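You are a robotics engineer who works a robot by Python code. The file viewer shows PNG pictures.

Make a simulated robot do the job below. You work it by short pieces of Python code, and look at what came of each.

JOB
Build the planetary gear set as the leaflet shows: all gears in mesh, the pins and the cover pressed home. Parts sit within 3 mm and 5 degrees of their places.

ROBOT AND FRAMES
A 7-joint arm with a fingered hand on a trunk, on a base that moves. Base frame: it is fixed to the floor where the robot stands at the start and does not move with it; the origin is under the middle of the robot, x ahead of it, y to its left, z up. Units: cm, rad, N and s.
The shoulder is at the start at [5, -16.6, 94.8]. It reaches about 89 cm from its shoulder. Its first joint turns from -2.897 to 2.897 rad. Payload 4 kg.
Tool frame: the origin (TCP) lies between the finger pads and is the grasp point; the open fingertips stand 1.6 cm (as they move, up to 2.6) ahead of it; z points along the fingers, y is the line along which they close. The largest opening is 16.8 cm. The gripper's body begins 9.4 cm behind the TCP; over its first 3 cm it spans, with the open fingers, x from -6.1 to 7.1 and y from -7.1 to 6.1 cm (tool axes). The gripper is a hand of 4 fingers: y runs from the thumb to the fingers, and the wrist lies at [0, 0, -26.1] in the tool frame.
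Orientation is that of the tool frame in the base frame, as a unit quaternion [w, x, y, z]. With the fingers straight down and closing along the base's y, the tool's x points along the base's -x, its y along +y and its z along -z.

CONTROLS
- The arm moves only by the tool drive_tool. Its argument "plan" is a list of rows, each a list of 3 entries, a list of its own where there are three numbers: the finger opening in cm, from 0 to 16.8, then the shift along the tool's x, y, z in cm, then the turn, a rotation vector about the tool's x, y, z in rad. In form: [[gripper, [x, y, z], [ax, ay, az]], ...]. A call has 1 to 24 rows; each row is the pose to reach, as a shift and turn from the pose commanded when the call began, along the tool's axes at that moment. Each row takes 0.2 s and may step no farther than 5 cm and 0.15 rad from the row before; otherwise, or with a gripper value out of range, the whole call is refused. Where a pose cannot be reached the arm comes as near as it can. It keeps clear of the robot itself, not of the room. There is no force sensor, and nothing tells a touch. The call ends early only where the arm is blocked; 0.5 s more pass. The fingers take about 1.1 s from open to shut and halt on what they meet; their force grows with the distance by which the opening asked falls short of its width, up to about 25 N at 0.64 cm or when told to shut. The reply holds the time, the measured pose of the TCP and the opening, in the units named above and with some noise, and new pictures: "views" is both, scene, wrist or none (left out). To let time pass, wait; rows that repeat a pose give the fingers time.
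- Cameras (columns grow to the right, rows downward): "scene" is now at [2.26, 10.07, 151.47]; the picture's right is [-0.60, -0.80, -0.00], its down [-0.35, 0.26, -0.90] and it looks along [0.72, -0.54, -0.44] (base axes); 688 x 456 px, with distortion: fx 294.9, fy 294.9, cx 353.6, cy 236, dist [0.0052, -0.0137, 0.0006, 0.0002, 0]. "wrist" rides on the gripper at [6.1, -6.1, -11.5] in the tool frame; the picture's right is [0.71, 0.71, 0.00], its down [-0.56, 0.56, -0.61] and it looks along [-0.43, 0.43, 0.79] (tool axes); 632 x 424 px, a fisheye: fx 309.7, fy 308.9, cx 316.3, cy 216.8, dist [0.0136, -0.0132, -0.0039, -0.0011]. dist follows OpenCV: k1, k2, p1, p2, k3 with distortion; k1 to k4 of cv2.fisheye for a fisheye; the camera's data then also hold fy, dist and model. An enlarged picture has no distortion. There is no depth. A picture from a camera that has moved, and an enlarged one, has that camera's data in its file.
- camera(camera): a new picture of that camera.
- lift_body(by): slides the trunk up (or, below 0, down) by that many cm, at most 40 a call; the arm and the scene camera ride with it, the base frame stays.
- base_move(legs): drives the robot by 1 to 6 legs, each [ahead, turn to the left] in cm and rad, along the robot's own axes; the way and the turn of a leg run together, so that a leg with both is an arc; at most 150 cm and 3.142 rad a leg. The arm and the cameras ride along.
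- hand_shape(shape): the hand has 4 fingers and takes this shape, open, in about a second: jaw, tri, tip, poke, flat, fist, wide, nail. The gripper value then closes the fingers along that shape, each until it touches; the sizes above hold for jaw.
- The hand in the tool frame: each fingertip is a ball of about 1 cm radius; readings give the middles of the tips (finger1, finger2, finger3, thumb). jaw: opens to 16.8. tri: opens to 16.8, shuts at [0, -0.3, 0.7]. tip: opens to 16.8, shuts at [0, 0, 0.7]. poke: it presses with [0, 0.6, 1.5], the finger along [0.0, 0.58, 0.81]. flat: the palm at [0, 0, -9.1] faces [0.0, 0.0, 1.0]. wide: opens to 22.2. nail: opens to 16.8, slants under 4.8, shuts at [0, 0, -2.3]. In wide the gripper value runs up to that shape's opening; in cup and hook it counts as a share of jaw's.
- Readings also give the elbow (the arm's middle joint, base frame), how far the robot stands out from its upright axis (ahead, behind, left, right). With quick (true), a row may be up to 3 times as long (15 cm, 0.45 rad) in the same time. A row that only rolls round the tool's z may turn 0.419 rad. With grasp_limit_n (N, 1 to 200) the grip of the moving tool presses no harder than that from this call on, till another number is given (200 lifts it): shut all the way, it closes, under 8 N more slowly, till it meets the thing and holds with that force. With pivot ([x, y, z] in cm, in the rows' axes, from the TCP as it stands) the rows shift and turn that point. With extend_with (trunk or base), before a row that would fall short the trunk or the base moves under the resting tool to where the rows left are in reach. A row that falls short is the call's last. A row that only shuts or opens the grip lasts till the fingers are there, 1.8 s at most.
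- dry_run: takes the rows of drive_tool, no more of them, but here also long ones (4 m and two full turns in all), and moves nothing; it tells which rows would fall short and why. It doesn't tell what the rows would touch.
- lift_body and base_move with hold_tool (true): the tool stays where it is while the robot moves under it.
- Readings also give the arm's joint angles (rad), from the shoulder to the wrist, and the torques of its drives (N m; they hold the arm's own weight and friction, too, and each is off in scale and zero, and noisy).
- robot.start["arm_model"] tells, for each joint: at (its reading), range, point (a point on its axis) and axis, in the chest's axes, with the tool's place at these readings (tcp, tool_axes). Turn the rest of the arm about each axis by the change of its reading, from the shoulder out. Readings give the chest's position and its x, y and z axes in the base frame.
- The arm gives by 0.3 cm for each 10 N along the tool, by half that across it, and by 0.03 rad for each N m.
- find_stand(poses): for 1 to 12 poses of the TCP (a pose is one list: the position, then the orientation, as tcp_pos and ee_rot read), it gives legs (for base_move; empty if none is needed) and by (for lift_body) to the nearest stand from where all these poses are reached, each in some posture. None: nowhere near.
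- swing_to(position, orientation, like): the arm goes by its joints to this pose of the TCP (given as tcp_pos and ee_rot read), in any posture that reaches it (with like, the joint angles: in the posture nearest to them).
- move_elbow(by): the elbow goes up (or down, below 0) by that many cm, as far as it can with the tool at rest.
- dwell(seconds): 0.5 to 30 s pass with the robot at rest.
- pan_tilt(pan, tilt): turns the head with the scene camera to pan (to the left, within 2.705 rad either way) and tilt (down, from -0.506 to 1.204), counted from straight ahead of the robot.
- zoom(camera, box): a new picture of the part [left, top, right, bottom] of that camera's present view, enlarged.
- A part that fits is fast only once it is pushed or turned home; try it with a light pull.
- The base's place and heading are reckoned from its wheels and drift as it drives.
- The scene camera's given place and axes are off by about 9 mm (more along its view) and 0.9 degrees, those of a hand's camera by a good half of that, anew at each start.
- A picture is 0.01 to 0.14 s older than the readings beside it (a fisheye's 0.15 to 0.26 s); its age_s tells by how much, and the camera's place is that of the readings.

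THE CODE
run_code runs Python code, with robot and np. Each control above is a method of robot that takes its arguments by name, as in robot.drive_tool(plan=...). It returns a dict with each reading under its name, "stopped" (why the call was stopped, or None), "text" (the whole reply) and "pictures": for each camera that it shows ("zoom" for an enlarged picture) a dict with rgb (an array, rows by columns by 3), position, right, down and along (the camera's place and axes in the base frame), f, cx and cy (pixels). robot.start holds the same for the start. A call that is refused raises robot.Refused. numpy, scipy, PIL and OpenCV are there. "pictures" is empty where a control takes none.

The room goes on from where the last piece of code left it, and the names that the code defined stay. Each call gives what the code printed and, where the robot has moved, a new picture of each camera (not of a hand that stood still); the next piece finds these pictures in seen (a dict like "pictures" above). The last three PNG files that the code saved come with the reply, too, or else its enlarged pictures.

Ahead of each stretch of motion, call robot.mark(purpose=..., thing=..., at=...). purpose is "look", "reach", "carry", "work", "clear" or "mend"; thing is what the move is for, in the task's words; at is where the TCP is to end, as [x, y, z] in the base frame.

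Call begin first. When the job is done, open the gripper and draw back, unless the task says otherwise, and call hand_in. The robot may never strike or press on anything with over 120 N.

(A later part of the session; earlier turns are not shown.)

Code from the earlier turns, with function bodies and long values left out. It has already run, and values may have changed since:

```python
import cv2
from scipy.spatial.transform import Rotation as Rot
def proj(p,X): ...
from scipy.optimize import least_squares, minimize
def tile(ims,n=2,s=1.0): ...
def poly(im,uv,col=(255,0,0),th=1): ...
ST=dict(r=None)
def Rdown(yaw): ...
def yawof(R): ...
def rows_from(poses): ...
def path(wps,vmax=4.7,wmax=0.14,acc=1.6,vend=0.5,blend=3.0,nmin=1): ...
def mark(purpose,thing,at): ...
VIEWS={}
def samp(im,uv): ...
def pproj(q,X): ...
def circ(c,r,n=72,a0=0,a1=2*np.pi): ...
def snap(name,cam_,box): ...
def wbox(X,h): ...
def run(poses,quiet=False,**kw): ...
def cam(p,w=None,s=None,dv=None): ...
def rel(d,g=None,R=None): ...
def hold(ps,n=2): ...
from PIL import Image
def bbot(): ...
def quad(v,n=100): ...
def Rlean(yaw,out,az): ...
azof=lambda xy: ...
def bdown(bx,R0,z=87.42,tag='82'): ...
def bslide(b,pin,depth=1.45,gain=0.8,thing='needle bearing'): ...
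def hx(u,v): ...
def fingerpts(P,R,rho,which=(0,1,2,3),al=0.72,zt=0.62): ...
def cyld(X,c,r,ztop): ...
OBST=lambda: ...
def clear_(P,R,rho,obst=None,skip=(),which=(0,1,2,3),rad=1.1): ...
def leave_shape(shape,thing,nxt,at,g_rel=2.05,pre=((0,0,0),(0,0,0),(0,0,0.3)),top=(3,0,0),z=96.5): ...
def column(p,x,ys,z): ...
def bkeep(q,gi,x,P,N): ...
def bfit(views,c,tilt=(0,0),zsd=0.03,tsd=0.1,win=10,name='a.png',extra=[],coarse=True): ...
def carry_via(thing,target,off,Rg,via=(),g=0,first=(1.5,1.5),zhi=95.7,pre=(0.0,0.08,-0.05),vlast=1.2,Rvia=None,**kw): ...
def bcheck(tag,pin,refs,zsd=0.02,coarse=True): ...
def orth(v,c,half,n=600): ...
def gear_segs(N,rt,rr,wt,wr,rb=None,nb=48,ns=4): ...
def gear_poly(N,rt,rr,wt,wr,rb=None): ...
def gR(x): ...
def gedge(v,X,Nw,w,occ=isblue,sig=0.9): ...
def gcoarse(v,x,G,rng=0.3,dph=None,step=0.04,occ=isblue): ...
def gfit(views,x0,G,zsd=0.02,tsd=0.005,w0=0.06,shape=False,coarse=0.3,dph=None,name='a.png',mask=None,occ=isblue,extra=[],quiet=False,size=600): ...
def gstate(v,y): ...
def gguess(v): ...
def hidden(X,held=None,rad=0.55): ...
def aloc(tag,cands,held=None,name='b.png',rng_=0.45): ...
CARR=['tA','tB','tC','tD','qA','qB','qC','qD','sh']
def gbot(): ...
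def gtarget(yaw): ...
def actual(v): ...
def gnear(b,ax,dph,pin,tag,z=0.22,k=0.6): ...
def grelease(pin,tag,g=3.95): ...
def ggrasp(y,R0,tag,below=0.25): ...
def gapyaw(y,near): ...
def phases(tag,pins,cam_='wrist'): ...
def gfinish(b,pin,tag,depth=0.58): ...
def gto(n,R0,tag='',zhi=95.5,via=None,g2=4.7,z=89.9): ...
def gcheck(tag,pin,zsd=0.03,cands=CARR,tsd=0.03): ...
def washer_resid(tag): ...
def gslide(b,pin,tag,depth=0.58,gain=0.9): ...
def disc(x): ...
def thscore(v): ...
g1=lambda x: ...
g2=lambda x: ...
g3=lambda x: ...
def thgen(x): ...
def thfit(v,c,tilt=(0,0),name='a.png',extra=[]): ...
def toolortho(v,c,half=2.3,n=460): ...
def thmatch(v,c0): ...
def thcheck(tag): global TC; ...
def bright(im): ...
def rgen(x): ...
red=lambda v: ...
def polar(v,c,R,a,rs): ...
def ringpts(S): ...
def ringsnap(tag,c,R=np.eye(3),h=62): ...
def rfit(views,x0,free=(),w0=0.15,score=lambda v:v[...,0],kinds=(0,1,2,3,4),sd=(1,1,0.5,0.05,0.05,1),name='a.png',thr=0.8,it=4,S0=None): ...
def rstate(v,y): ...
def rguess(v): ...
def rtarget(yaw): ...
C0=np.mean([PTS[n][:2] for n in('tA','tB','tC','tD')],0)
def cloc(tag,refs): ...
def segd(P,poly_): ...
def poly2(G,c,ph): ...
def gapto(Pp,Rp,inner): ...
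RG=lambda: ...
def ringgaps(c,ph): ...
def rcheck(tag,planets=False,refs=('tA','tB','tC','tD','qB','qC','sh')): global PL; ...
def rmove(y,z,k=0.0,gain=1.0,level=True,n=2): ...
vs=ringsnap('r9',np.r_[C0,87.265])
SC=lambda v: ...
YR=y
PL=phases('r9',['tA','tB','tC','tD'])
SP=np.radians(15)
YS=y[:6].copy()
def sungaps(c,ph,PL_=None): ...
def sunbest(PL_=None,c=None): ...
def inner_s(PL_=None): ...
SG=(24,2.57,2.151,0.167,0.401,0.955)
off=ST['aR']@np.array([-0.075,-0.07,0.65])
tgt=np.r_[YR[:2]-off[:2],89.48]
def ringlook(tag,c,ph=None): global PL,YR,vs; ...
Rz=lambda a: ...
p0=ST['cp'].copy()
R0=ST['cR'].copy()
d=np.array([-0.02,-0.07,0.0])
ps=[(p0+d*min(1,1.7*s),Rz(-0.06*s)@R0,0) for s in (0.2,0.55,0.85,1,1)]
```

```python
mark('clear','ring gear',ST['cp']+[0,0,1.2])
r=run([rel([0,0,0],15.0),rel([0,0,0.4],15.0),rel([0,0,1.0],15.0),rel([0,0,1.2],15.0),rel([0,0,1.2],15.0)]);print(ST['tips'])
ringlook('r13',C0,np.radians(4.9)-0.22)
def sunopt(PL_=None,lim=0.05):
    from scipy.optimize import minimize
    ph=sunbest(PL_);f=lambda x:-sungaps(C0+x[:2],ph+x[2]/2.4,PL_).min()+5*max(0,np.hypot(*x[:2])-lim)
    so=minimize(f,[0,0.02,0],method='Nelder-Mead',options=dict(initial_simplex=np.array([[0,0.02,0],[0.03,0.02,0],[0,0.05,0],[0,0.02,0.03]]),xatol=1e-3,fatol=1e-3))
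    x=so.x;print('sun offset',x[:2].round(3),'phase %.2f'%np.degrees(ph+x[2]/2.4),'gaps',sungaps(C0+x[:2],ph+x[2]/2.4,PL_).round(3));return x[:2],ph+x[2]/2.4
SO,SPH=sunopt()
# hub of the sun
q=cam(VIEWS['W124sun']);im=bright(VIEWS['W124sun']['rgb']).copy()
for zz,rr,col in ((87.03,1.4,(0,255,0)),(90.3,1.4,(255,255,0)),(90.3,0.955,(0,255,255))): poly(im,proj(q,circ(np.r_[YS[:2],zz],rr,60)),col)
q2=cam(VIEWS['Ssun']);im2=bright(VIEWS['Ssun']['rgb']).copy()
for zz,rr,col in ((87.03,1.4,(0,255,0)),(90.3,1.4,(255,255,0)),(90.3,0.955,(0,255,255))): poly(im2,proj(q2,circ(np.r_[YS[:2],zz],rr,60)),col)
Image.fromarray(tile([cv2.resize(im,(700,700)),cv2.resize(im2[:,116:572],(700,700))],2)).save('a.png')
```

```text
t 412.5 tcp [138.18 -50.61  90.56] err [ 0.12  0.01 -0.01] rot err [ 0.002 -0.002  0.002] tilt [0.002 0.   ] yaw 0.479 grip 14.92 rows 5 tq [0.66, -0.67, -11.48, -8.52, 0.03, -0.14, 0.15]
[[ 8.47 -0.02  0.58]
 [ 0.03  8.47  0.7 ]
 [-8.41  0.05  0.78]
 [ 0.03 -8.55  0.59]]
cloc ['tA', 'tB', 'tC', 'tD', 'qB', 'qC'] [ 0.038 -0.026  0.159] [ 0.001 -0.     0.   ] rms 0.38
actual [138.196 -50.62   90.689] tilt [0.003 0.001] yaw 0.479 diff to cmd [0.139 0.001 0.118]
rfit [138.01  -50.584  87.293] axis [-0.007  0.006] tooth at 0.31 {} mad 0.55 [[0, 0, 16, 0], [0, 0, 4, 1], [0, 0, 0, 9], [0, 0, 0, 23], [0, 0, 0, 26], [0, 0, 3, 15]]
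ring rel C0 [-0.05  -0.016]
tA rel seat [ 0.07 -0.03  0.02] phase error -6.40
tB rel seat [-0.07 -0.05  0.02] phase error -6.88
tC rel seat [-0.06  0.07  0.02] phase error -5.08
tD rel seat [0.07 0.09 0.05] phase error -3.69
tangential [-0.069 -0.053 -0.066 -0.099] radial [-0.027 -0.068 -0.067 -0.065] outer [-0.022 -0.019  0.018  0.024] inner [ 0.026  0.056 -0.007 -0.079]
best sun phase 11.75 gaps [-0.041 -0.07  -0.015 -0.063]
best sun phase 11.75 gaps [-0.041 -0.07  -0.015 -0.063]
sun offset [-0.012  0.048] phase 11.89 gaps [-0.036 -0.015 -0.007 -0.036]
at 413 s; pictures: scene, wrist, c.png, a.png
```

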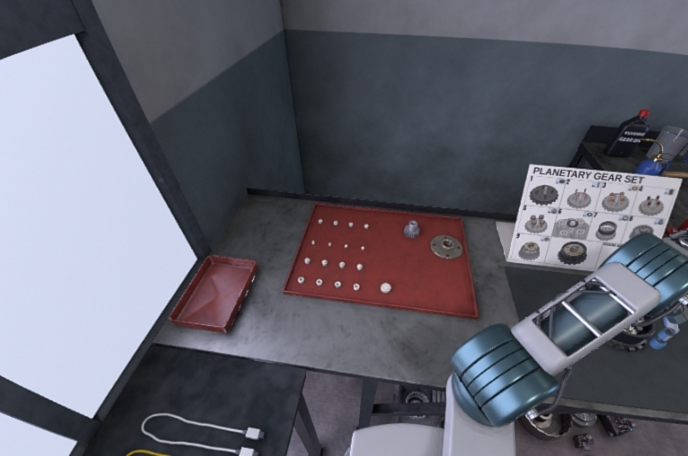

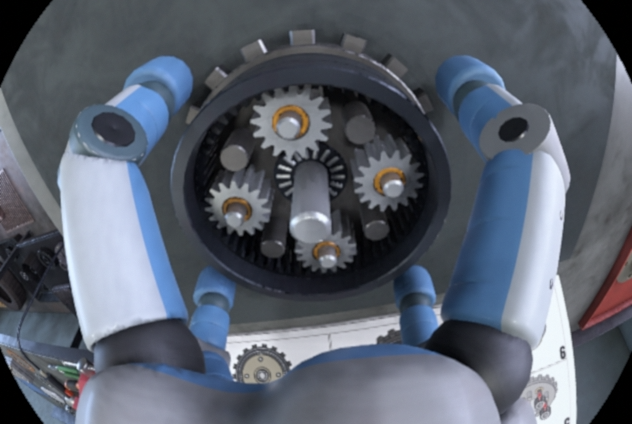

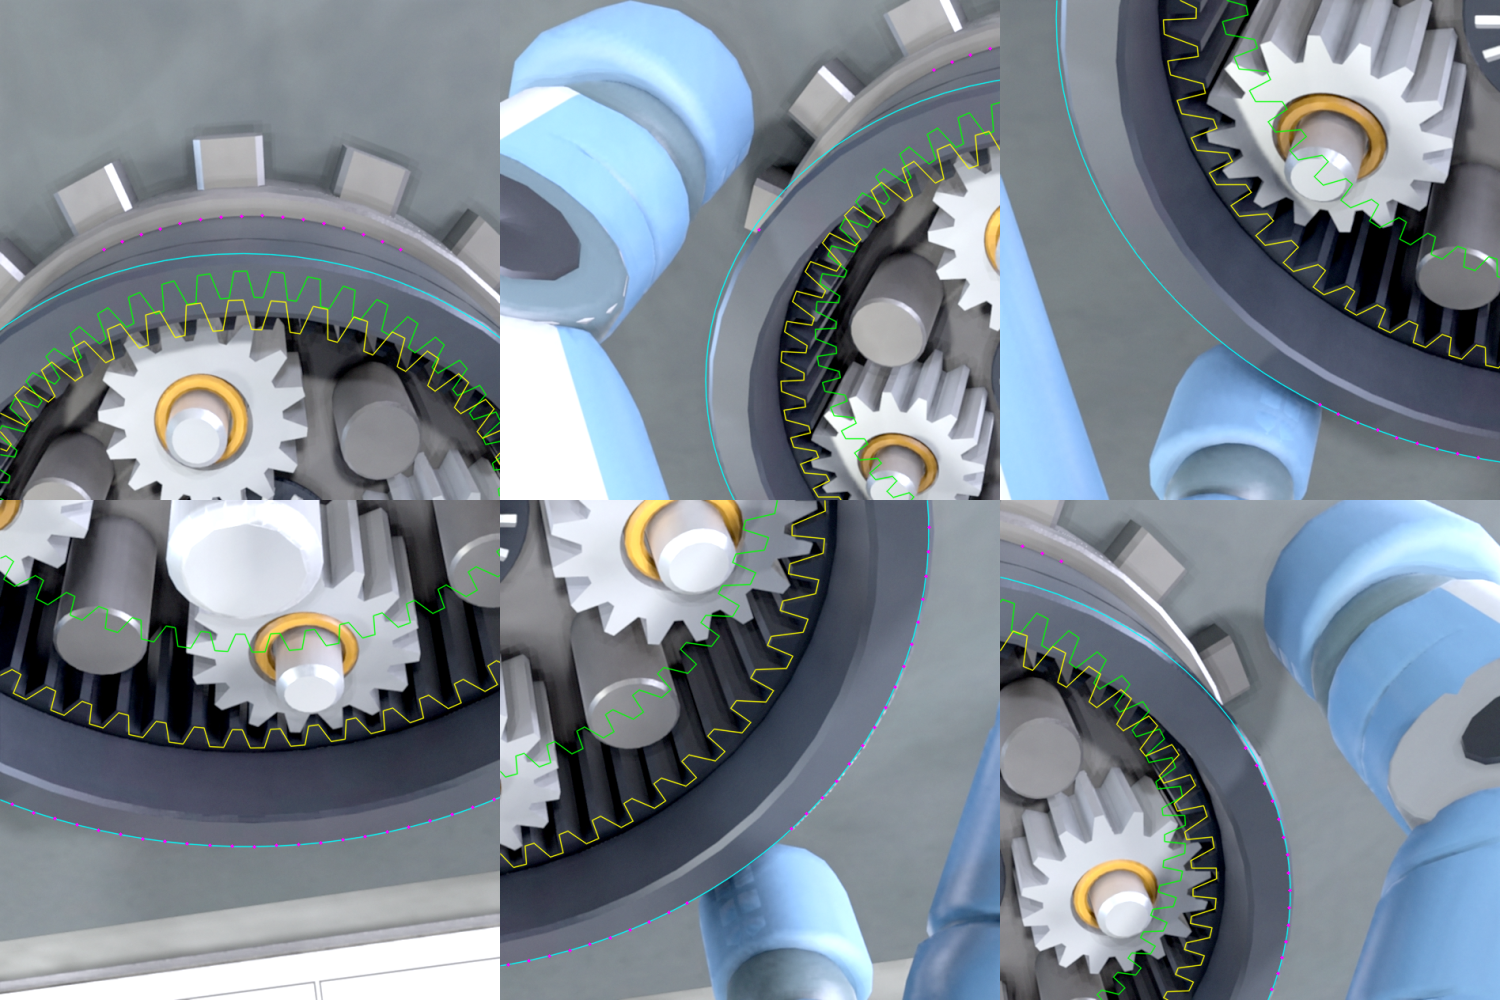

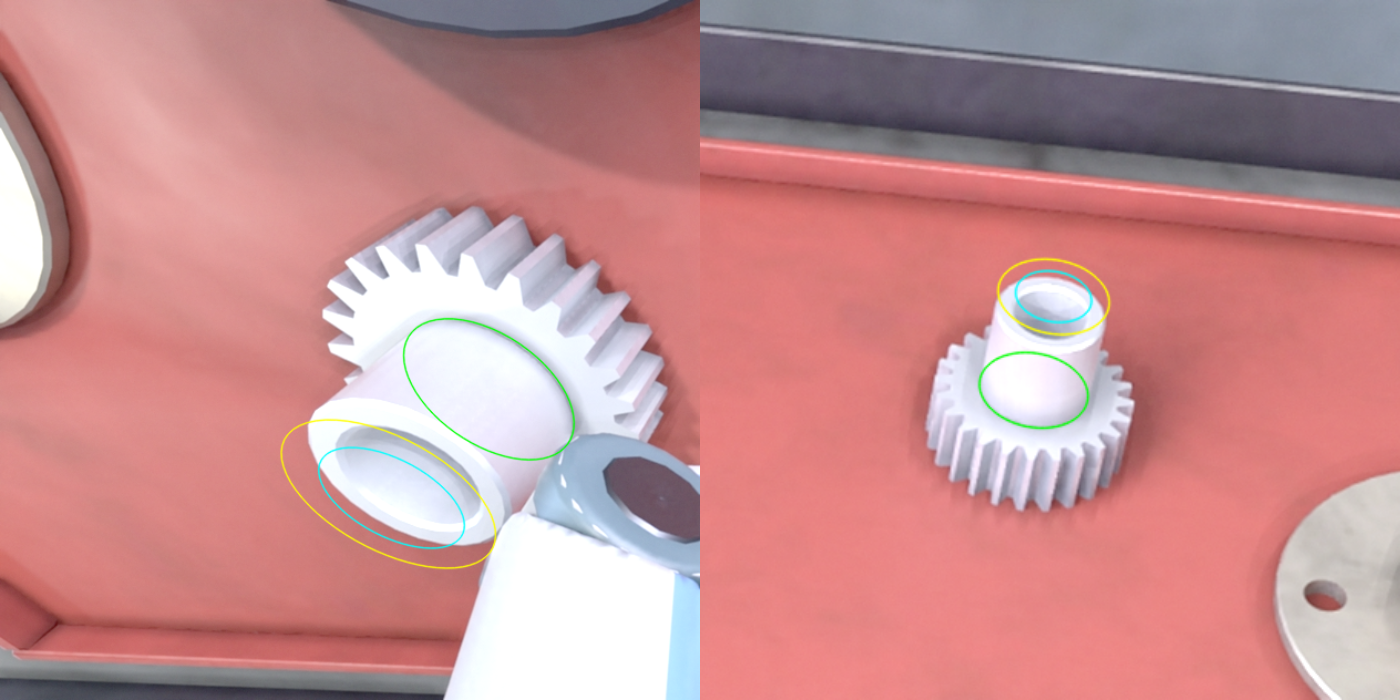

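```python
q=cam(VIEWS['W124sun']);im=bright(VIEWS['W124sun']['rgb']).copy()
for zz,rr,col in ((87.03,1.36,(0,255,0)),(89.73,1.36,(255,255,0)),(89.73,0.955,(0,255,255))): poly(im,proj(q,circ(np.r_[YS[:2],zz],rr,60)),col)
Image.fromarray(cv2.resize(im,(900,900))).save('a.png')
print(ST['r']['joints'] if 'joints' in ST['r'] else [k for k in ST['r']])
for yaw in (0.906,1.168,1.43):
  for lean in (0,0.05):
    R_=Rlean(yaw,lean,azof(YS[:2]));t=np.r_[YS[:2],88.72]-R_@[0,0,0.65]
    ps=[(np.array([138.2,-50.6,96]),ST['cR'],6),(np.array([171,-62,96]),R_,6),(t+[0,2,5],R_,6),(t+[0,0,2.5],R_,6),(t+[0,0,1],R_,6),(t,R_,6)]
    print(yaw,lean,robot.dry_run(plan=rows_from(ps))['text'][:330])
```

```text
['stopped', 'text', 'clock', 'tcp_pos', 'ee_rot', 'grip_width', 'shape', 'fingertips', 'joint angles', 'joint torques', 'elbow', "joints allow a turn about the tool's z of", 'trunk travel left (down, up)', 'robot x, y, heading', 'stands out', 'chest position', 'chest axes', 'head pan, tilt']
0.906 0 every row is in reach
fingertips at the last pose, as now bent (base frame): [[194.7, -74.5, 88.9], [196.2, -86.4, 88.8], [184.3, -87.8, 88.8], [182.8, -76.0, 88.9]]
0.906 0.05 every row is in reach
fingertips at the last pose, as now bent (base frame): [[194.7, -74.5, 88.6], [196.2, -86.4, 89.1], [184.3, -87.8, 89.1], [182.8, -76.0, 88.6]]
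1.168 0 every row is in reach
fingertips at the last pose, as now bent (base frame): [[192.8, -73.4, 88.9], [197.3, -84.5, 88.8], [186.2, -88.9, 88.8], [181.6, -77.9, 88.9]]
1.168 0.05 every row is in reach
fingertips at the last pose, as now bent (base frame): [[192.8, -73.4, 88.5], [197.3, -84.5, 89.0], [186.2, -88.9, 89.2], [181.6, -77.9, 88.7]]
1.43 0 every row is in reach
fingertips at the last pose, as now bent (base frame): [[190.6, -72.8, 88.9], [197.9, -82.4, 88.8], [188.3, -89.5, 88.8], [181.0, -80.0, 88.9]]
1.43 0.05 every row is in reach
fingertips at the last pose, as now bent (base frame): [[190.6, -72.8, 88.5], [197.9, -82.4, 88.9], [188.3, -89.5, 89.2], [181.0, -80.0, 88.8]]
at 413 s; pictures: scene, wrist, a.png
```

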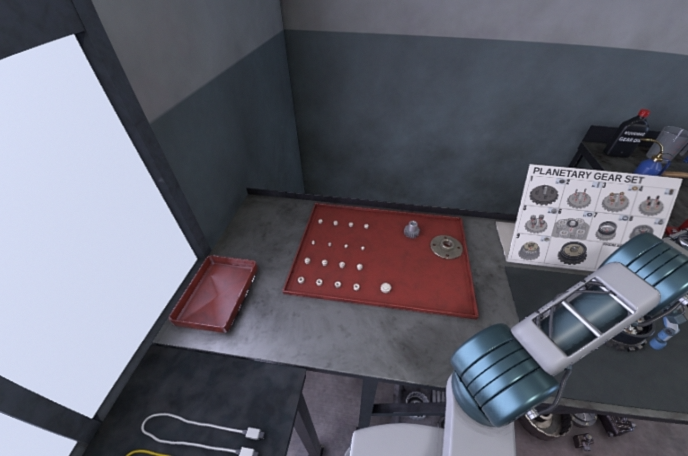

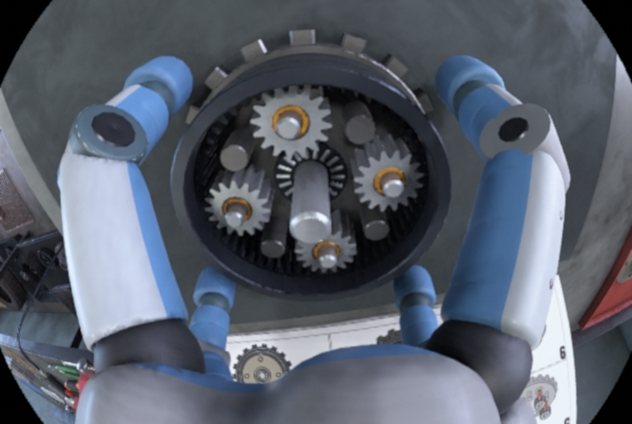

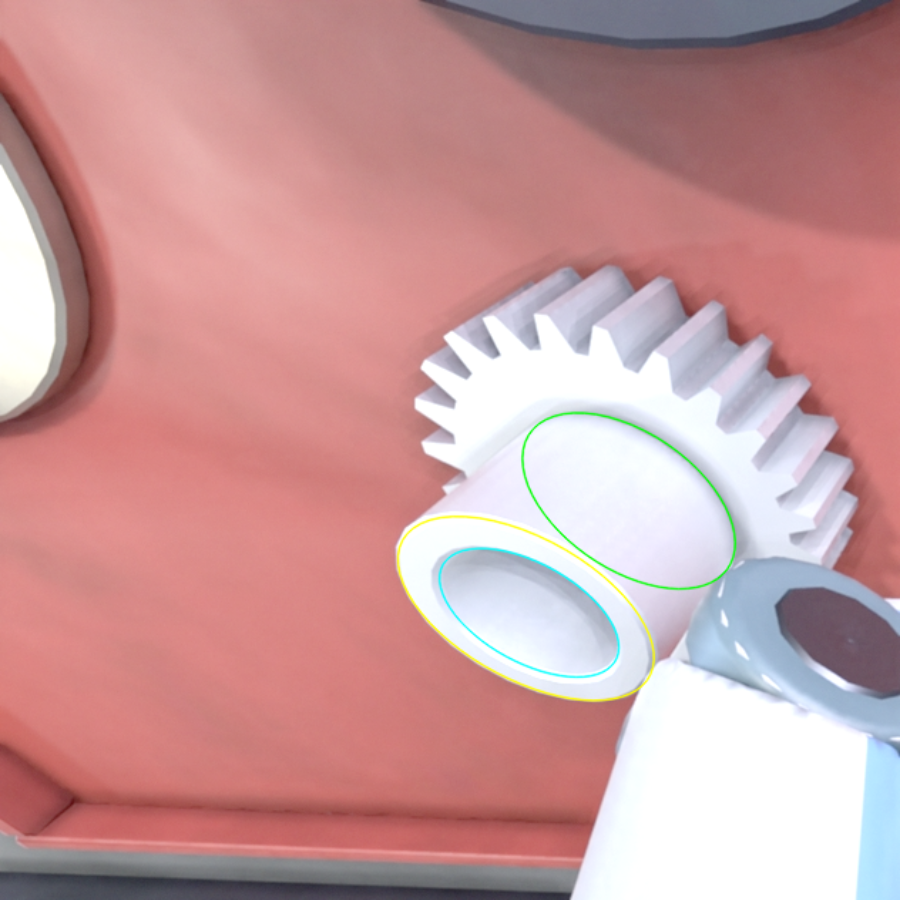

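```python
Rp=Rlean(1.168,0.02,azof(YS[:2]));tS=np.r_[YS[:2],88.72]-Rp@[0,0,0.65];pre=tS+[0,0,1.8]
mark('reach','sun gear',tS);p0=ST['cp'].copy()
ps=path([(np.r_[p0[:2],96.0],None,15),(np.array([171,-62,96]),Rdown(0.95),15),(tS+[-1.5,2.5,5.2],Rp,15),(tS+[0,0,3.0],Rp,15),(pre,Rp,15,2.0)],blend=5)
i0=next(i for i,p_ in enumerate(ps) if p_[0][2]>95.3)
ps=[(p_,R_,15 if i<i0 else 5.0) for i,(p_,R_,g_) in enumerate(ps)]
print(np.array([p_[0] for p_ in ps]).round(1))
print(robot.dry_run(plan=rows_from(ps[-20:]))['text'][:200])
r=run(hold(ps),grasp_limit_n=7)
def sunmask(q,X):
    return np.ones(len(X),bool)
p=snap('Wsun1','wrist',wbox(np.r_[YS[:2],87.5],70));actual('Wsun1')
y=gfit(['Wsun1'],np.r_[YS[:2],87.03,0,0,YS[5]],SG,zsd=0.15,tsd=0.003,coarse=0.5,name='a.png')
```

```text
[[138.2 -50.6  92.3]
 [138.6 -50.8  95. ]
 [141.9 -51.9  96. ]
 [146.2 -53.4  96. ]
 [150.6 -54.9  96. ]
 [155.  -56.5  96. ]
 [159.4 -58.   96. ]
 [163.8 -59.5  96. ]
 [168.1 -61.1  96. ]
 [172.1 -63.4  95.9]
 [175.5 -66.4  95.6]
 [178.8 -69.7  95.3]
 [182.1 -72.9  95.1]
 [185.4 -76.2  94.8]
 [188.2 -79.2  94. ]
 [189.4 -81.   92.4]
 [189.5 -81.2  91.2]]
every row is in reach
fingertips at the last pose, as now bent (base frame): [[192.8, -73.4, 90.6], [197.3, -84.5, 90.7], [186.2, -88.9, 90.7], [181.6, -77.9, 90.6]]
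t 416.5 tcp [189.44 -81.2   91.14] err [-0.03 -0.03 -0.03] rot err [ 0.003 -0.003  0.001] tilt [ 0.004 -0.017] yaw 1.169 grip 5.0 rows 19 tq [-0.23, -0.27, -12.55, -8.59, -0.08, -0.15, 0.18]
actual [189.437 -81.105  91.099] tilt [ 0.003 -0.016] yaw 1.170 diff to cmd [-0.037  0.063 -0.071]
gfit [189.428 -81.258  86.933] axis [-0.001  0.003] phase 8.71 [] mad 0.38 [153]
at 416 s; pictures: scene, wrist, a.png
```

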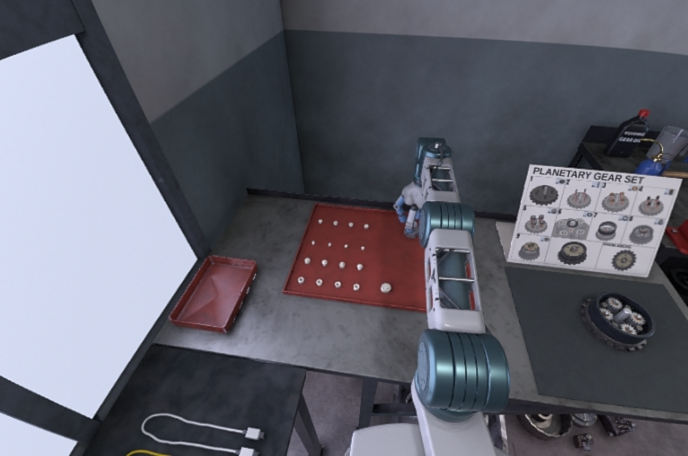

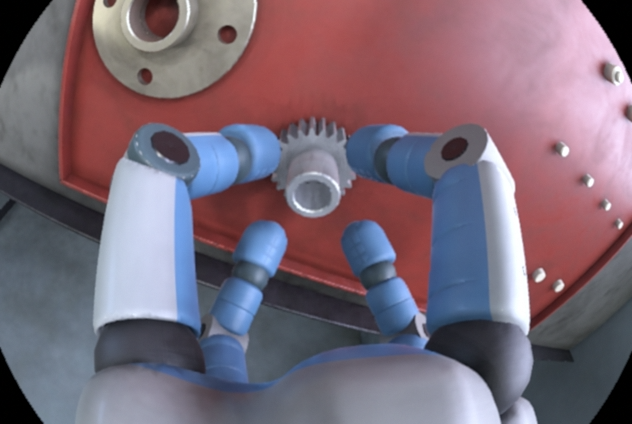

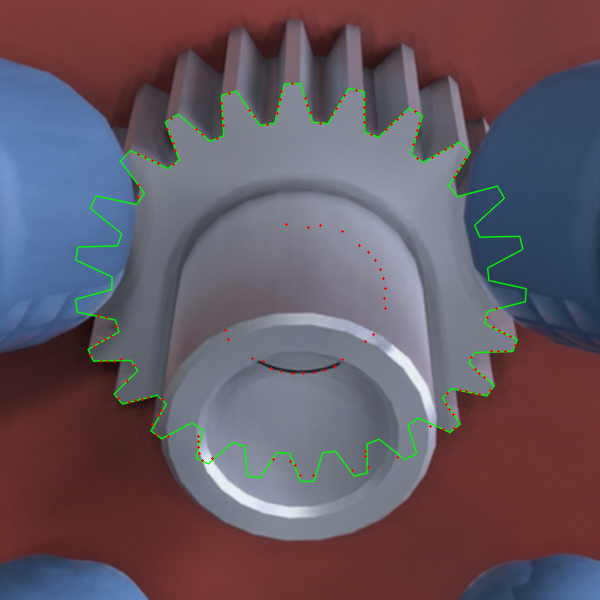

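```python
def hubmask(y,r=1.42,H=2.75):
    R=gR(y)
    def m(q,X):
        C=(q['position']-y[:3])@R;L=(X-y[:3])@R;ok=np.hypot(L[:,0],L[:,1])>1.5
        for h in np.linspace(0,H,12):
            P=L+(C-L)*((h-L[:,2])/(C[2]-L[:,2]))[:,None];ok&=np.hypot(P[:,0],P[:,1])>r
        return ok
    return m
y=gfit(['Wsun1'],y[:6],SG,zsd=0.15,tsd=0.003,coarse=0,mask=hubmask(y),name='a.png');YS1=y.copy()
snap('Wcov1','wrist',wbox(np.array([178.39,-75.35,85.7]),105))
tgt=y[:3]+[0,0,1.70]-ST['aR']@[0,0,0.65];print(tgt,ST['cp'],ST['tips'])
mark('reach','sun gear',tgt)
r=run(hold(path([(tgt+[0,0,0.6],None,4.2,1.2),(tgt,None,3.6,0.6)]),1),quiet=True)
r=run([rel([0,0,0],0)],grasp_limit_n=7);print(ST['tips'])
r=run([rel([0,0,0],0)],grasp_limit_n=18);print(ST['tips'])
p=snap('Wsun2','wrist',wbox(y[:3]+[0,0,0.5],75));actual('Wsun2')
y=gfit(['Wsun2'],y[:6],SG,zsd=0.15,tsd=0.005,coarse=0.2,mask=hubmask(y),name='a.png')
Image.fromarray(bright(VIEWS['Wcov1']['rgb'])).save('b.png')
```

```text
gfit [189.43  -81.263  86.924] axis [-0.001  0.005] phase 8.71 [] mad 0.22 [106]
[189.428 -81.252  89.274] [189.437 -81.105  91.099] [[ 3.45 -0.02  0.69]
 [-0.07  3.53  0.68]
 [-3.55  0.04  0.69]
 [-0.02 -3.51  0.63]]
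t 418.9 tcp [189.38 -81.45  89.4 ] err [-0.05 -0.2   0.13] rot err [ 0.003 -0.003  0.001] tilt [ 0.004 -0.017] yaw 1.169 grip 2.46 rows 1 tq [0.5, -1.03, -12.5, -9.32, 0.09, -0.06, 0.07]
[[ 2.18 -0.06  0.73]
 [ 0.07  2.13  0.61]
 [-1.99  0.01  0.71]
 [-0.01 -2.14  0.59]]
t 419.5 tcp [189.38 -81.45  89.39] err [-0.05 -0.2   0.12] rot err [ 0.003 -0.003  0.001] tilt [ 0.004 -0.017] yaw 1.169 grip 2.33 rows 1 tq [0.44, -0.96, -12.75, -9.52, 0.11, -0.06, 0.09]
[[ 2.18 -0.06  0.73]
 [-0.04  2.09  0.61]
 [-2.    0.    0.55]
 [ 0.02 -2.03  0.65]]
actual [189.403 -81.348  89.321] tilt [ 0.003 -0.016] yaw 1.169 diff to cmd [-0.025 -0.096  0.048]
gfit [189.45  -81.286  86.947] axis [-0.002  0.004] phase 9.22 [] mad 0.32 [72]
at 420 s; pictures: scene, wrist, a.png, b.png
```

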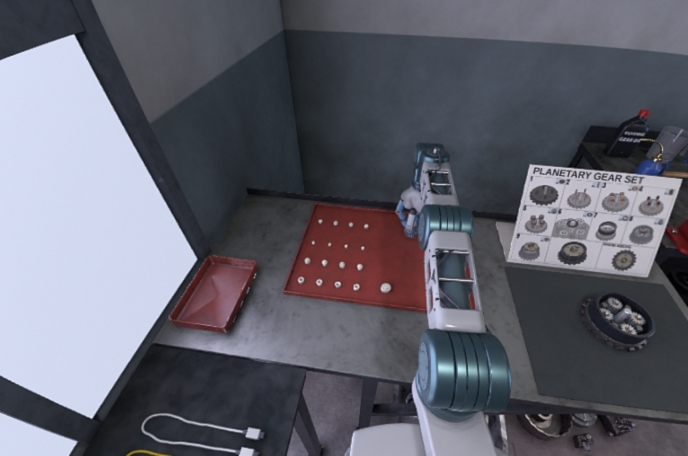

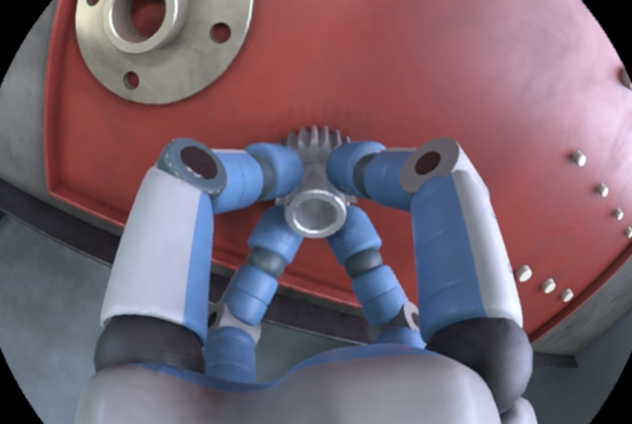

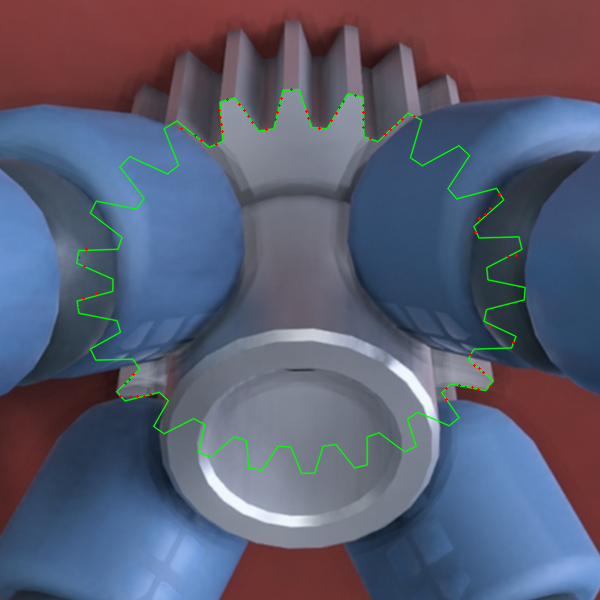

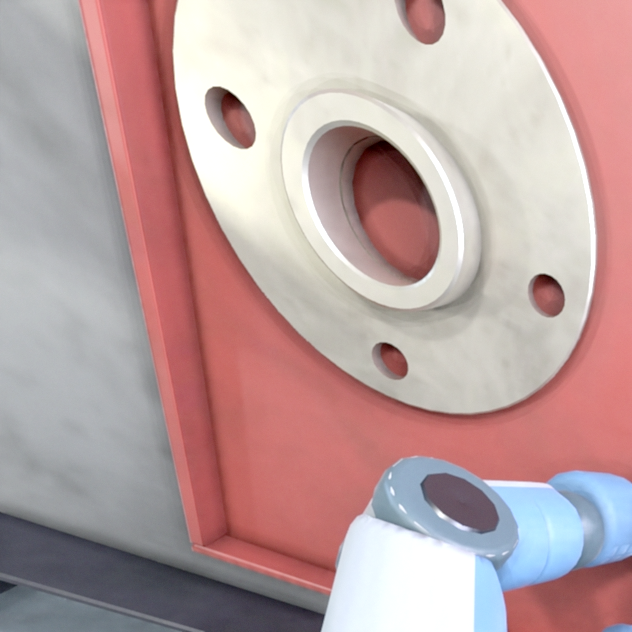

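```python
def sunmask(y):
    m0=hubmask(y);R=gR(y)
    def m(q,X):
        C=(q['position']-y[:3])@R;L=(X-y[:3])@R;a=np.abs((np.arctan2(L[:,1],L[:,0])-np.arctan2(C[1],C[0])+np.pi)%(2*np.pi)-np.pi)
        return m0(q,X)&((a<np.radians(27))|((a>np.radians(112))&(a<np.radians(128))))
    return m
y=gfit(['Wsun2'],np.r_[y[:2],86.93,0,0,y[5]],SG,zsd=0.05,tsd=0.003,coarse=0,mask=sunmask(y),name=None)
def instate(v,y):
    q=cam(VIEWS[v]);return dict(c=q['TR'].T@(y[:3]-q['TP']),R=q['TR'].T@gR(y))
SN=instate('Wsun2',y);print(SN['c'],SN['R'].round(3));SBOX=wbox(y[:3]+[0,0,0.5],75)
dl=(SPH-y[5]+SP/2)%SP-SP/2-2*SP
Rs_=Rz(dl)@ST['cR'];Ra=Rz(dl)@ST['aR'];print(dl,yawof(Rs_))
tgt=np.r_[C0,92.08+0.55+1.8]-Ra@SN['c'];print(tgt)
mark('carry','sun gear',np.r_[C0,89.4]-Ra@SN['c']);p0=ST['cp'].copy()
ps=path([(p0+[0,0.1,1.6],None,0,1.5),(p0+[-2,3,6],None,0),(np.array([171,-62,97.8]),Rz(dl/2)@ST['cR'],0),(np.r_[tgt[:2],98.3],Rs_,0),(tgt,Rs_,0,1.5)],blend=6)
print(np.array([p_[0] for p_ in ps]).round(1))
print(robot.dry_run(plan=rows_from(ps[:8]))['text'][:100])
r=run(hold(ps,3));print(ST['tips'])
aloc('s1',CARR,held=(SN['c'],2.6,1.8))
p=snap('Wsun3','wrist',SBOX);actual('Wsun3')
def inguess(v,S):
    q=cam(VIEWS[v]);c=q['TP']+q['TR']@S['c'];R=q['TR']@S['R']
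    so=least_squares(lambda a:Rot.from_matrix(gR(np.r_[0,0,0,a])@R.T).as_rotvec(),[0,0,np.arctan2(R[1,0],R[0,0])]);return np.r_[c,so.x]
g=inguess('Wsun3',SN);print(g)
y=gfit(['Wsun3'],g,SG,zsd=0.05,tsd=0.003,coarse=0,mask=sunmask(g),name='a.png')
Image.fromarray(tile([bright(VIEWS['Wsun2']['rgb']),bright(VIEWS['Wsun3']['rgb'])],2)).save('c.png')
```

```text
gfit [189.445 -81.272  86.973] axis [-0.001  0.002] phase 9.22 [] mad 0.25 [51]
[ 0.118 -0.012  2.347] [[ 0.296  0.955 -0.013]
 [ 0.955 -0.296  0.007]
 [ 0.003 -0.014 -1.   ]]
-0.47693701429599733 0.6909867006241748
[137.988 -50.616  96.778]
[[189.4 -81.2  90.6]
 [188.8 -80.4  92.2]
 [187.5 -78.6  94.5]
 [184.7 -75.7  95.7]
 [181.6 -72.5  96.2]
 [178.4 -69.3  96.7]
 [175.2 -66.2  97.2]
 [171.8 -63.3  97.6]
 [168.  -61.1  97.8]
 [163.8 -59.5  97.9]
 [159.5 -58.   98. ]
 [155.2 -56.6  98. ]
 [150.9 -55.1  98.1]
 [146.7 -53.6  98.2]
 [142.5 -52.2  98.2]
 [139.4 -51.1  98.3]
 [138.  -50.6  97.9]
 [138.  -50.6  96.8]]
every row is in reach
fingertips at the last pose, as now bent (base frame): [[173.1, -61.5, 96.9], 
t 424.2 tcp [138.07 -50.67  96.67] err [ 0.08 -0.05 -0.11] rot err [ 0.    -0.006  0.002] tilt [-0.002 -0.018] yaw 0.693 grip 2.36 rows 21 tq [0.49, -0.62, -12.19, -9.77, 0.06, -0.05, 0.15]
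[[ 2.04  0.    0.71]
 [-0.06  2.01  0.63]
 [-1.93  0.03  0.62]
 [ 0.02 -2.03  0.65]]
aloc ['tA', 'qA', 'qD'] -> ['tA', 'qA', 'qD'] [-0.006  0.096 -0.019] [ 0. -0. -0.] res [ 0.4  1.2  0.1 -0.  -0.5 -1.4]
actual [138.085 -50.564  96.646] tilt [-0.003 -0.018] yaw 0.693 diff to cmd [ 0.097  0.052 -0.132]
[138.162 -50.522  94.298  -0.005  -0.002  -0.577]
gfit [138.176 -50.576  94.305] axis [-0.001  0.004] phase 12.85 [] mad 1.11 [29]
at 424 s; pictures: scene, wrist, b.png, a.png, c.png
```

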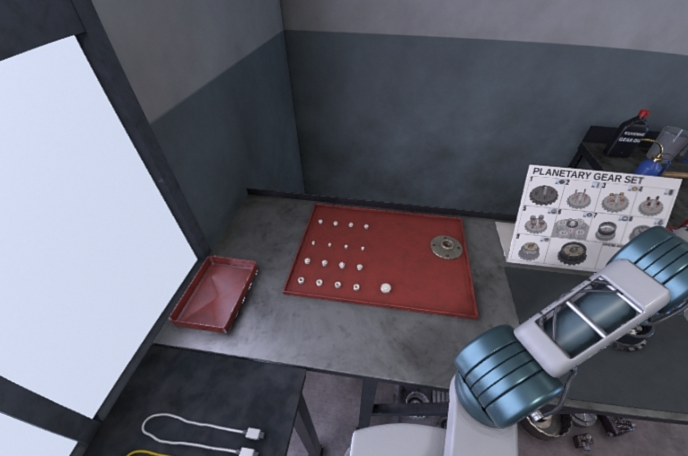

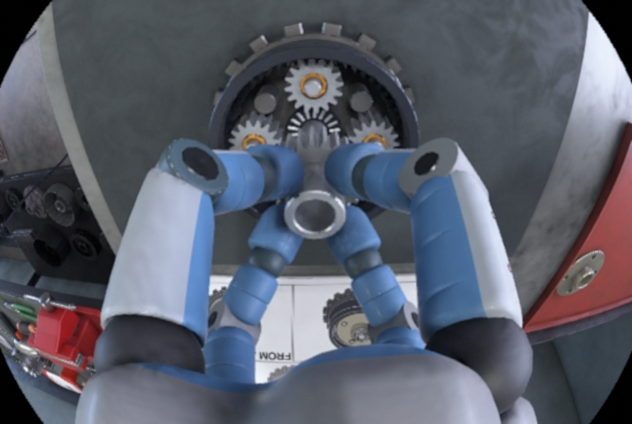

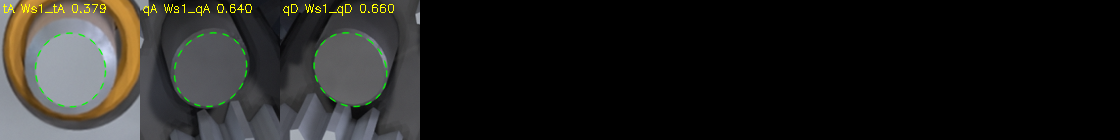

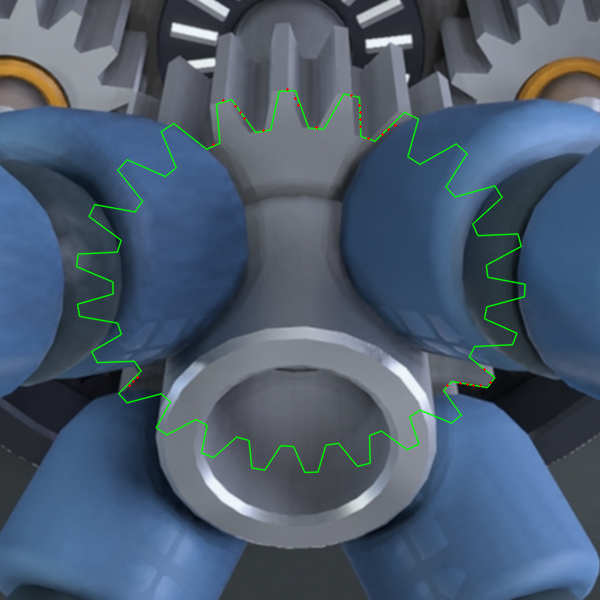

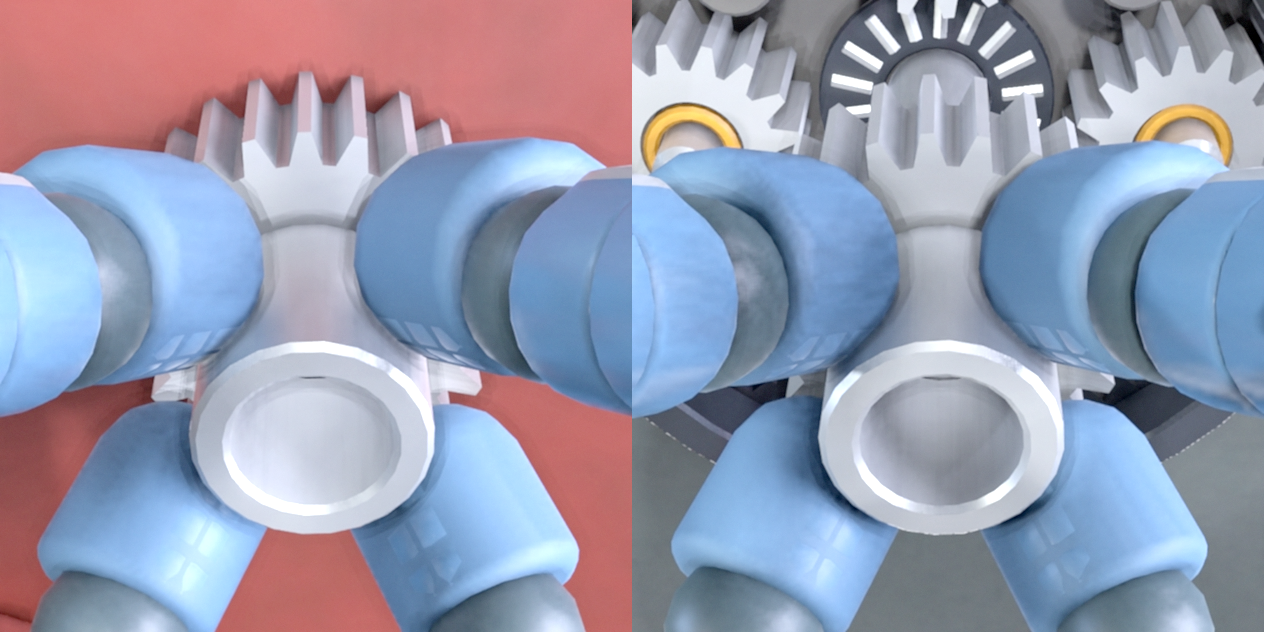

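```python
def edgefit(views,x0,model,w0=5,sd=(0.2,0.2,0.2,0.03,0.03,0.1),name='a.png',free=None,par0=(),psd=0.1,it=4,thr=0.9,quiet=False,size=700):
    """model(C,par)->(points,tangents,kind) in the part's frame; C camera in that frame. Residuals in pixels across the projected edge."""
    x0=np.array(x0,float);y=np.r_[x0,par0]
    for it_ in range(it):
        R=gR(y);obs_=[];w=w0 if it_<it-2 else min(w0,2.5)
        for v in views:
            p=VIEWS[v];q=cam(p);C=(q['position']-y[:3])@R;X,T,K=model(C,y[6:])
            if 'bl' not in p: p['bl']=cv2.GaussianBlur(p['rgb'].astype(np.float32),(0,0),0.9)
            uv=pproj(q,y[:3]+X@R.T);t=pproj(q,y[:3]+(X+0.01*T)@R.T)-uv;t/=np.linalg.norm(t,axis=1)[:,None];n=np.c_[-t[:,1],t[:,0]]
            o=np.linspace(-w,w,31);S=uv[:,None]+o[None,:,None]*n[:,None]
            val=np.mean([samp(p['bl'],S+k*t[:,None]) for k in (-1.5,0,1.5)],0);g=np.linalg.norm(np.gradient(val,axis=1),axis=2)/np.sqrt(3)/(o[1]-o[0])
            H_,W_=p['rgb'].shape[:2];vis=~(((S[...,0]<2)|(S[...,1]<2)|(S[...,0]>W_-3)|(S[...,1]>H_-3)).any(1))
            k=g[:,1:-1].argmax(1)+1;i=np.arange(len(X));a,b,d=g[i,k-1],g[i,k],g[i,k+1];off=np.clip(0.5*(a-d)/np.minimum(a-2*b+d,-1e-9),-1,1);ok=vis&(b>thr)&(b>=a)&(b>=d)&(k>1)&(k<29)
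            E=uv+(o[k]+off*(o[1]-o[0]))[:,None]*n;obs_.append((v,q,C,ok,E,n,K,np.sqrt(np.clip(b/3,0,1))))
        def f(y):
            R=gR(y);return np.r_[np.concatenate([(((pproj(q,y[:3]+model(C,y[6:])[0]@R.T)-E)*n).sum(1)*wt)[ok]/0.6 for v,q,C,ok,E,n,K,wt in obs_]),quad((y[:6]-x0)/sd),(y[6:]-np.array(par0))/psd]
        so=least_squares(f,y,loss='cauchy',f_scale=1.0,x_scale=0.02);y=so.x
    nn=sum(o_[3].sum() for o_ in obs_)
    if not quiet: print('edgefit',y[:3].round(3),'axis',gR(y)[:2,2].round(4),'turn %.2f'%np.degrees(y[5]),y[6:].round(3),'mad %.2f'%np.median(abs(so.fun[:nn])),[np.bincount(o_[6][o_[3]]).tolist() for o_ in obs_])
    if name:
        ims=[];R=gR(y)
        for v,q,C,ok,E,n,K,wt in obs_:
            im=bright(VIEWS[v]['rgb']);s=size/im.shape[0];im=cv2.resize(im,None,fx=s,fy=s,interpolation=cv2.INTER_CUBIC);uv=pproj(q,y[:3]+model(C,y[6:])[0]@R.T)
            for e in uv: cv2.circle(im,tuple(int(round((a_+0.5)*s-0.5)) for a_ in e),1,(0,200,0),-1)
            for e in E[ok]: cv2.circle(im,tuple(int(round((a_+0.5)*s-0.5)) for a_ in e),1,(255,0,0),-1)
            ims.append(im[:,:size] if im.shape[1]==size else im[:,(im.shape[1]-size)//2:][:,:size])
        Image.fromarray(tile(ims,min(3,len(ims)))).save(name)
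    return y
def arc(r,z,a0,lo,hi,n,k,c=(0,0)):
    a=a0+np.radians(np.linspace(lo,hi,n));return np.c_[c[0]+r*np.cos(a),c[1]+r*np.sin(a),z+0*a],np.c_[-np.sin(a),np.cos(a),0*a],np.full(n,k)
def seg(A,B,n,k):
    A,B=np.array(A,float),np.array(B,float);s=(np.arange(n)+1)/(n+1);return A+s[:,None]*(B-A),np.tile((B-A)/np.linalg.norm(B-A),(n,1)),np.full(n,k)
def cat(L): return [np.concatenate([l[i] for l in L]) for i in range(3)]
SPAR=np.array([1.38,2.72,1.02,1.8])
def sunmodel(C,par):
    ro,H,ri,h=par if len(par) else SPAR;a0=np.arctan2(C[1],C[0]);L=[arc(ro,H-0.07,a0,85,275,50,0),arc(ri,H,a0,-65,65,24,1)]
    G=gear_poly(*SG)[:-1].reshape(24,4,3);dz=np.array([0,0,h])
    for k in range(24):
        a=np.degrees((k*SP-a0+np.pi)%(2*np.pi)-np.pi);T=G[k]
        if abs(a)<23:
            L+=[seg(T[0],T[1],5,2),seg(T[1],T[2],2,2),seg(T[2],T[3],5,2),seg(T[1],T[1]-dz,6,3),seg(T[2],T[2]-dz,6,3)]
        if abs(a)<35: L+=[seg(T[1]-dz,T[2]-dz,3,4)]
    return cat(L)
y1=edgefit(['Wsun1'],YS1[:6],sunmodel,sd=(0.003,0.003,0.003,0.001,0.001,0.002),par0=SPAR,name=None);SPAR=y1[6:]
y2=edgefit(['Wsun2'],inguess('Wsun2',SN),sunmodel,name='c.png')
y3=edgefit(['Wsun3'],y[:6],sunmodel,name='a.png',w0=6)
```

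```text
edgefit [189.432 -81.262  86.924] axis [-0.001  0.005] turn -6.22 [1.392 2.729 1.    1.842] mad 0.35 [[42, 18, 32, 34, 15]]
edgefit [189.44  -81.251  87.016] axis [-0.001  0.003] turn -5.70 [] mad 0.39 [[49, 21, 36, 36, 15]]
edgefit [138.147 -50.549  94.368] axis [-0.002  0.013] turn -31.20 [] mad 0.39 [[50, 17, 31, 31, 15]]
at 424 s; pictures: c.png, a.png
```

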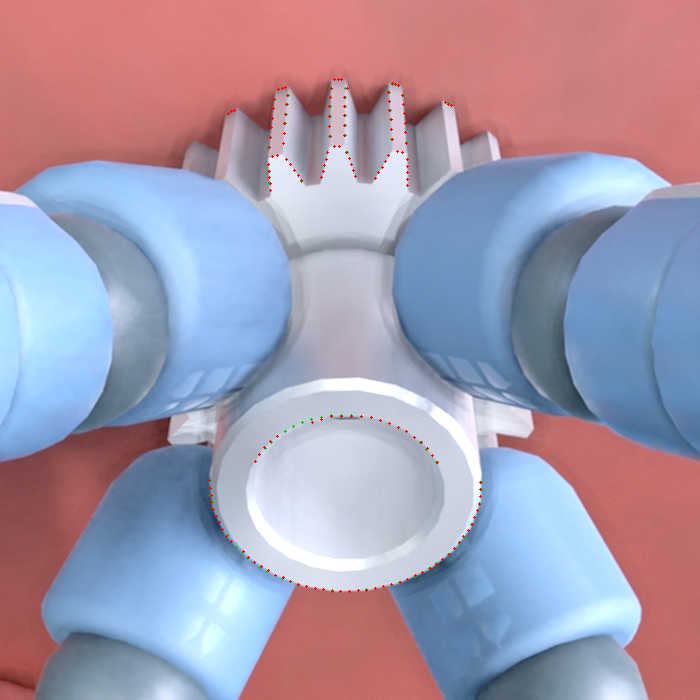

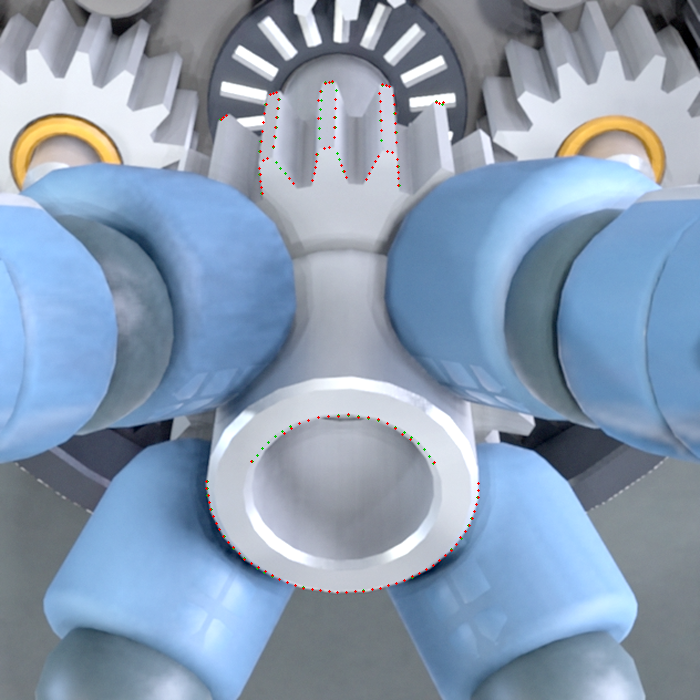

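```python
SN=instate('Wsun3',y3);AXB=np.array([-0.001,0.004]);HS=1.82
def sunmove(xy,zu,ph=None,level=False):
    """TCP pose (command frame) that puts the sun's underside centre at xy,zu"""
    Ra=ST['aR'];Rs0=Ra@SN['R'];D=np.eye(3)
    if level: a=Rs0[:2,2]-AXB;D=Rot.from_rotvec([a[1],-a[0],0]).as_matrix()
    if ph is not None: cur=np.arctan2((D@Rs0)[1,0],(D@Rs0)[0,0]);D=Rz((ph-cur+SP/2)%SP-SP/2)@D
    u=SN['c']-SN['R'][:,2]*HS
    return np.r_[xy,zu]-D@Ra@u,D@ST['cR']
def suncheck(tag,planets=(),sd=(0.06,0.06,0.04,0.008,0.008,0.03),refs=None):
    global SN,YSN
    aloc(tag,refs or CARR,held=(SN['c'],2.6,1.8));v='Wsun'+tag;snap(v,'wrist',SBOX);actual(v)
    y=edgefit([v],inguess(v,SN),sunmodel,sd=sd,w0=5);old=SN['c'];SN=instate(v,y);YSN=y;u=y[:3]-gR(y)[:,2]*HS
    print('  underside rel C0',(u[:2]-C0).round(3),'z %.2f'%u[2],'phase %.2f (want %.2f)'%(np.degrees(y[5])%15,np.degrees(SPH)%15),'slip',(SN['c']-old).round(3))
    if planets: PL.update(phases(tag,list(planets)))
    return y
t,R_=sunmove(C0+[0,0.02],92.2,SPH,True);print(t-ST['cp'])
mark('carry','sun gear',t-[0,0,4.6])
r=run(hold(path([(t,R_,0,0.3)],nmin=2),2))
suncheck('s2')
```

```text
[-0.088 -0.011 -0.348]
t 426.0 tcp [137.9  -50.7   96.31] err [-0.1  -0.13  0.01] rot err [-0.001 -0.008 -0.   ] tilt [-0.001 -0.009] yaw 0.657 grip 2.36 rows 6 tq [0.34, -0.54, -12.36, -9.71, -0.04, -0.07, 0.13]
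aloc ['tA', 'qA', 'qD'] -> ['tA', 'qA', 'qD'] [-0.075  0.034 -0.016] [ 0.  0. -0.] res [ 0.5  1.4 -0.1  0.1 -0.5 -1.7]
actual [137.841 -50.601  96.339] tilt [-0.001 -0.009] yaw 0.657 diff to cmd [-0.155 -0.027  0.04 ]
edgefit [137.909 -50.569  94.057] axis [-0.005  0.001] turn -33.12 [] mad 0.42 [[50, 16, 29, 33, 15]]
  underside rel C0 [-0.141 -0.003] z 92.24 phase 11.88 (want 11.89) slip [-0.     0.001  0.003]
at 426 s; pictures: scene, wrist, b.png, a.png
```

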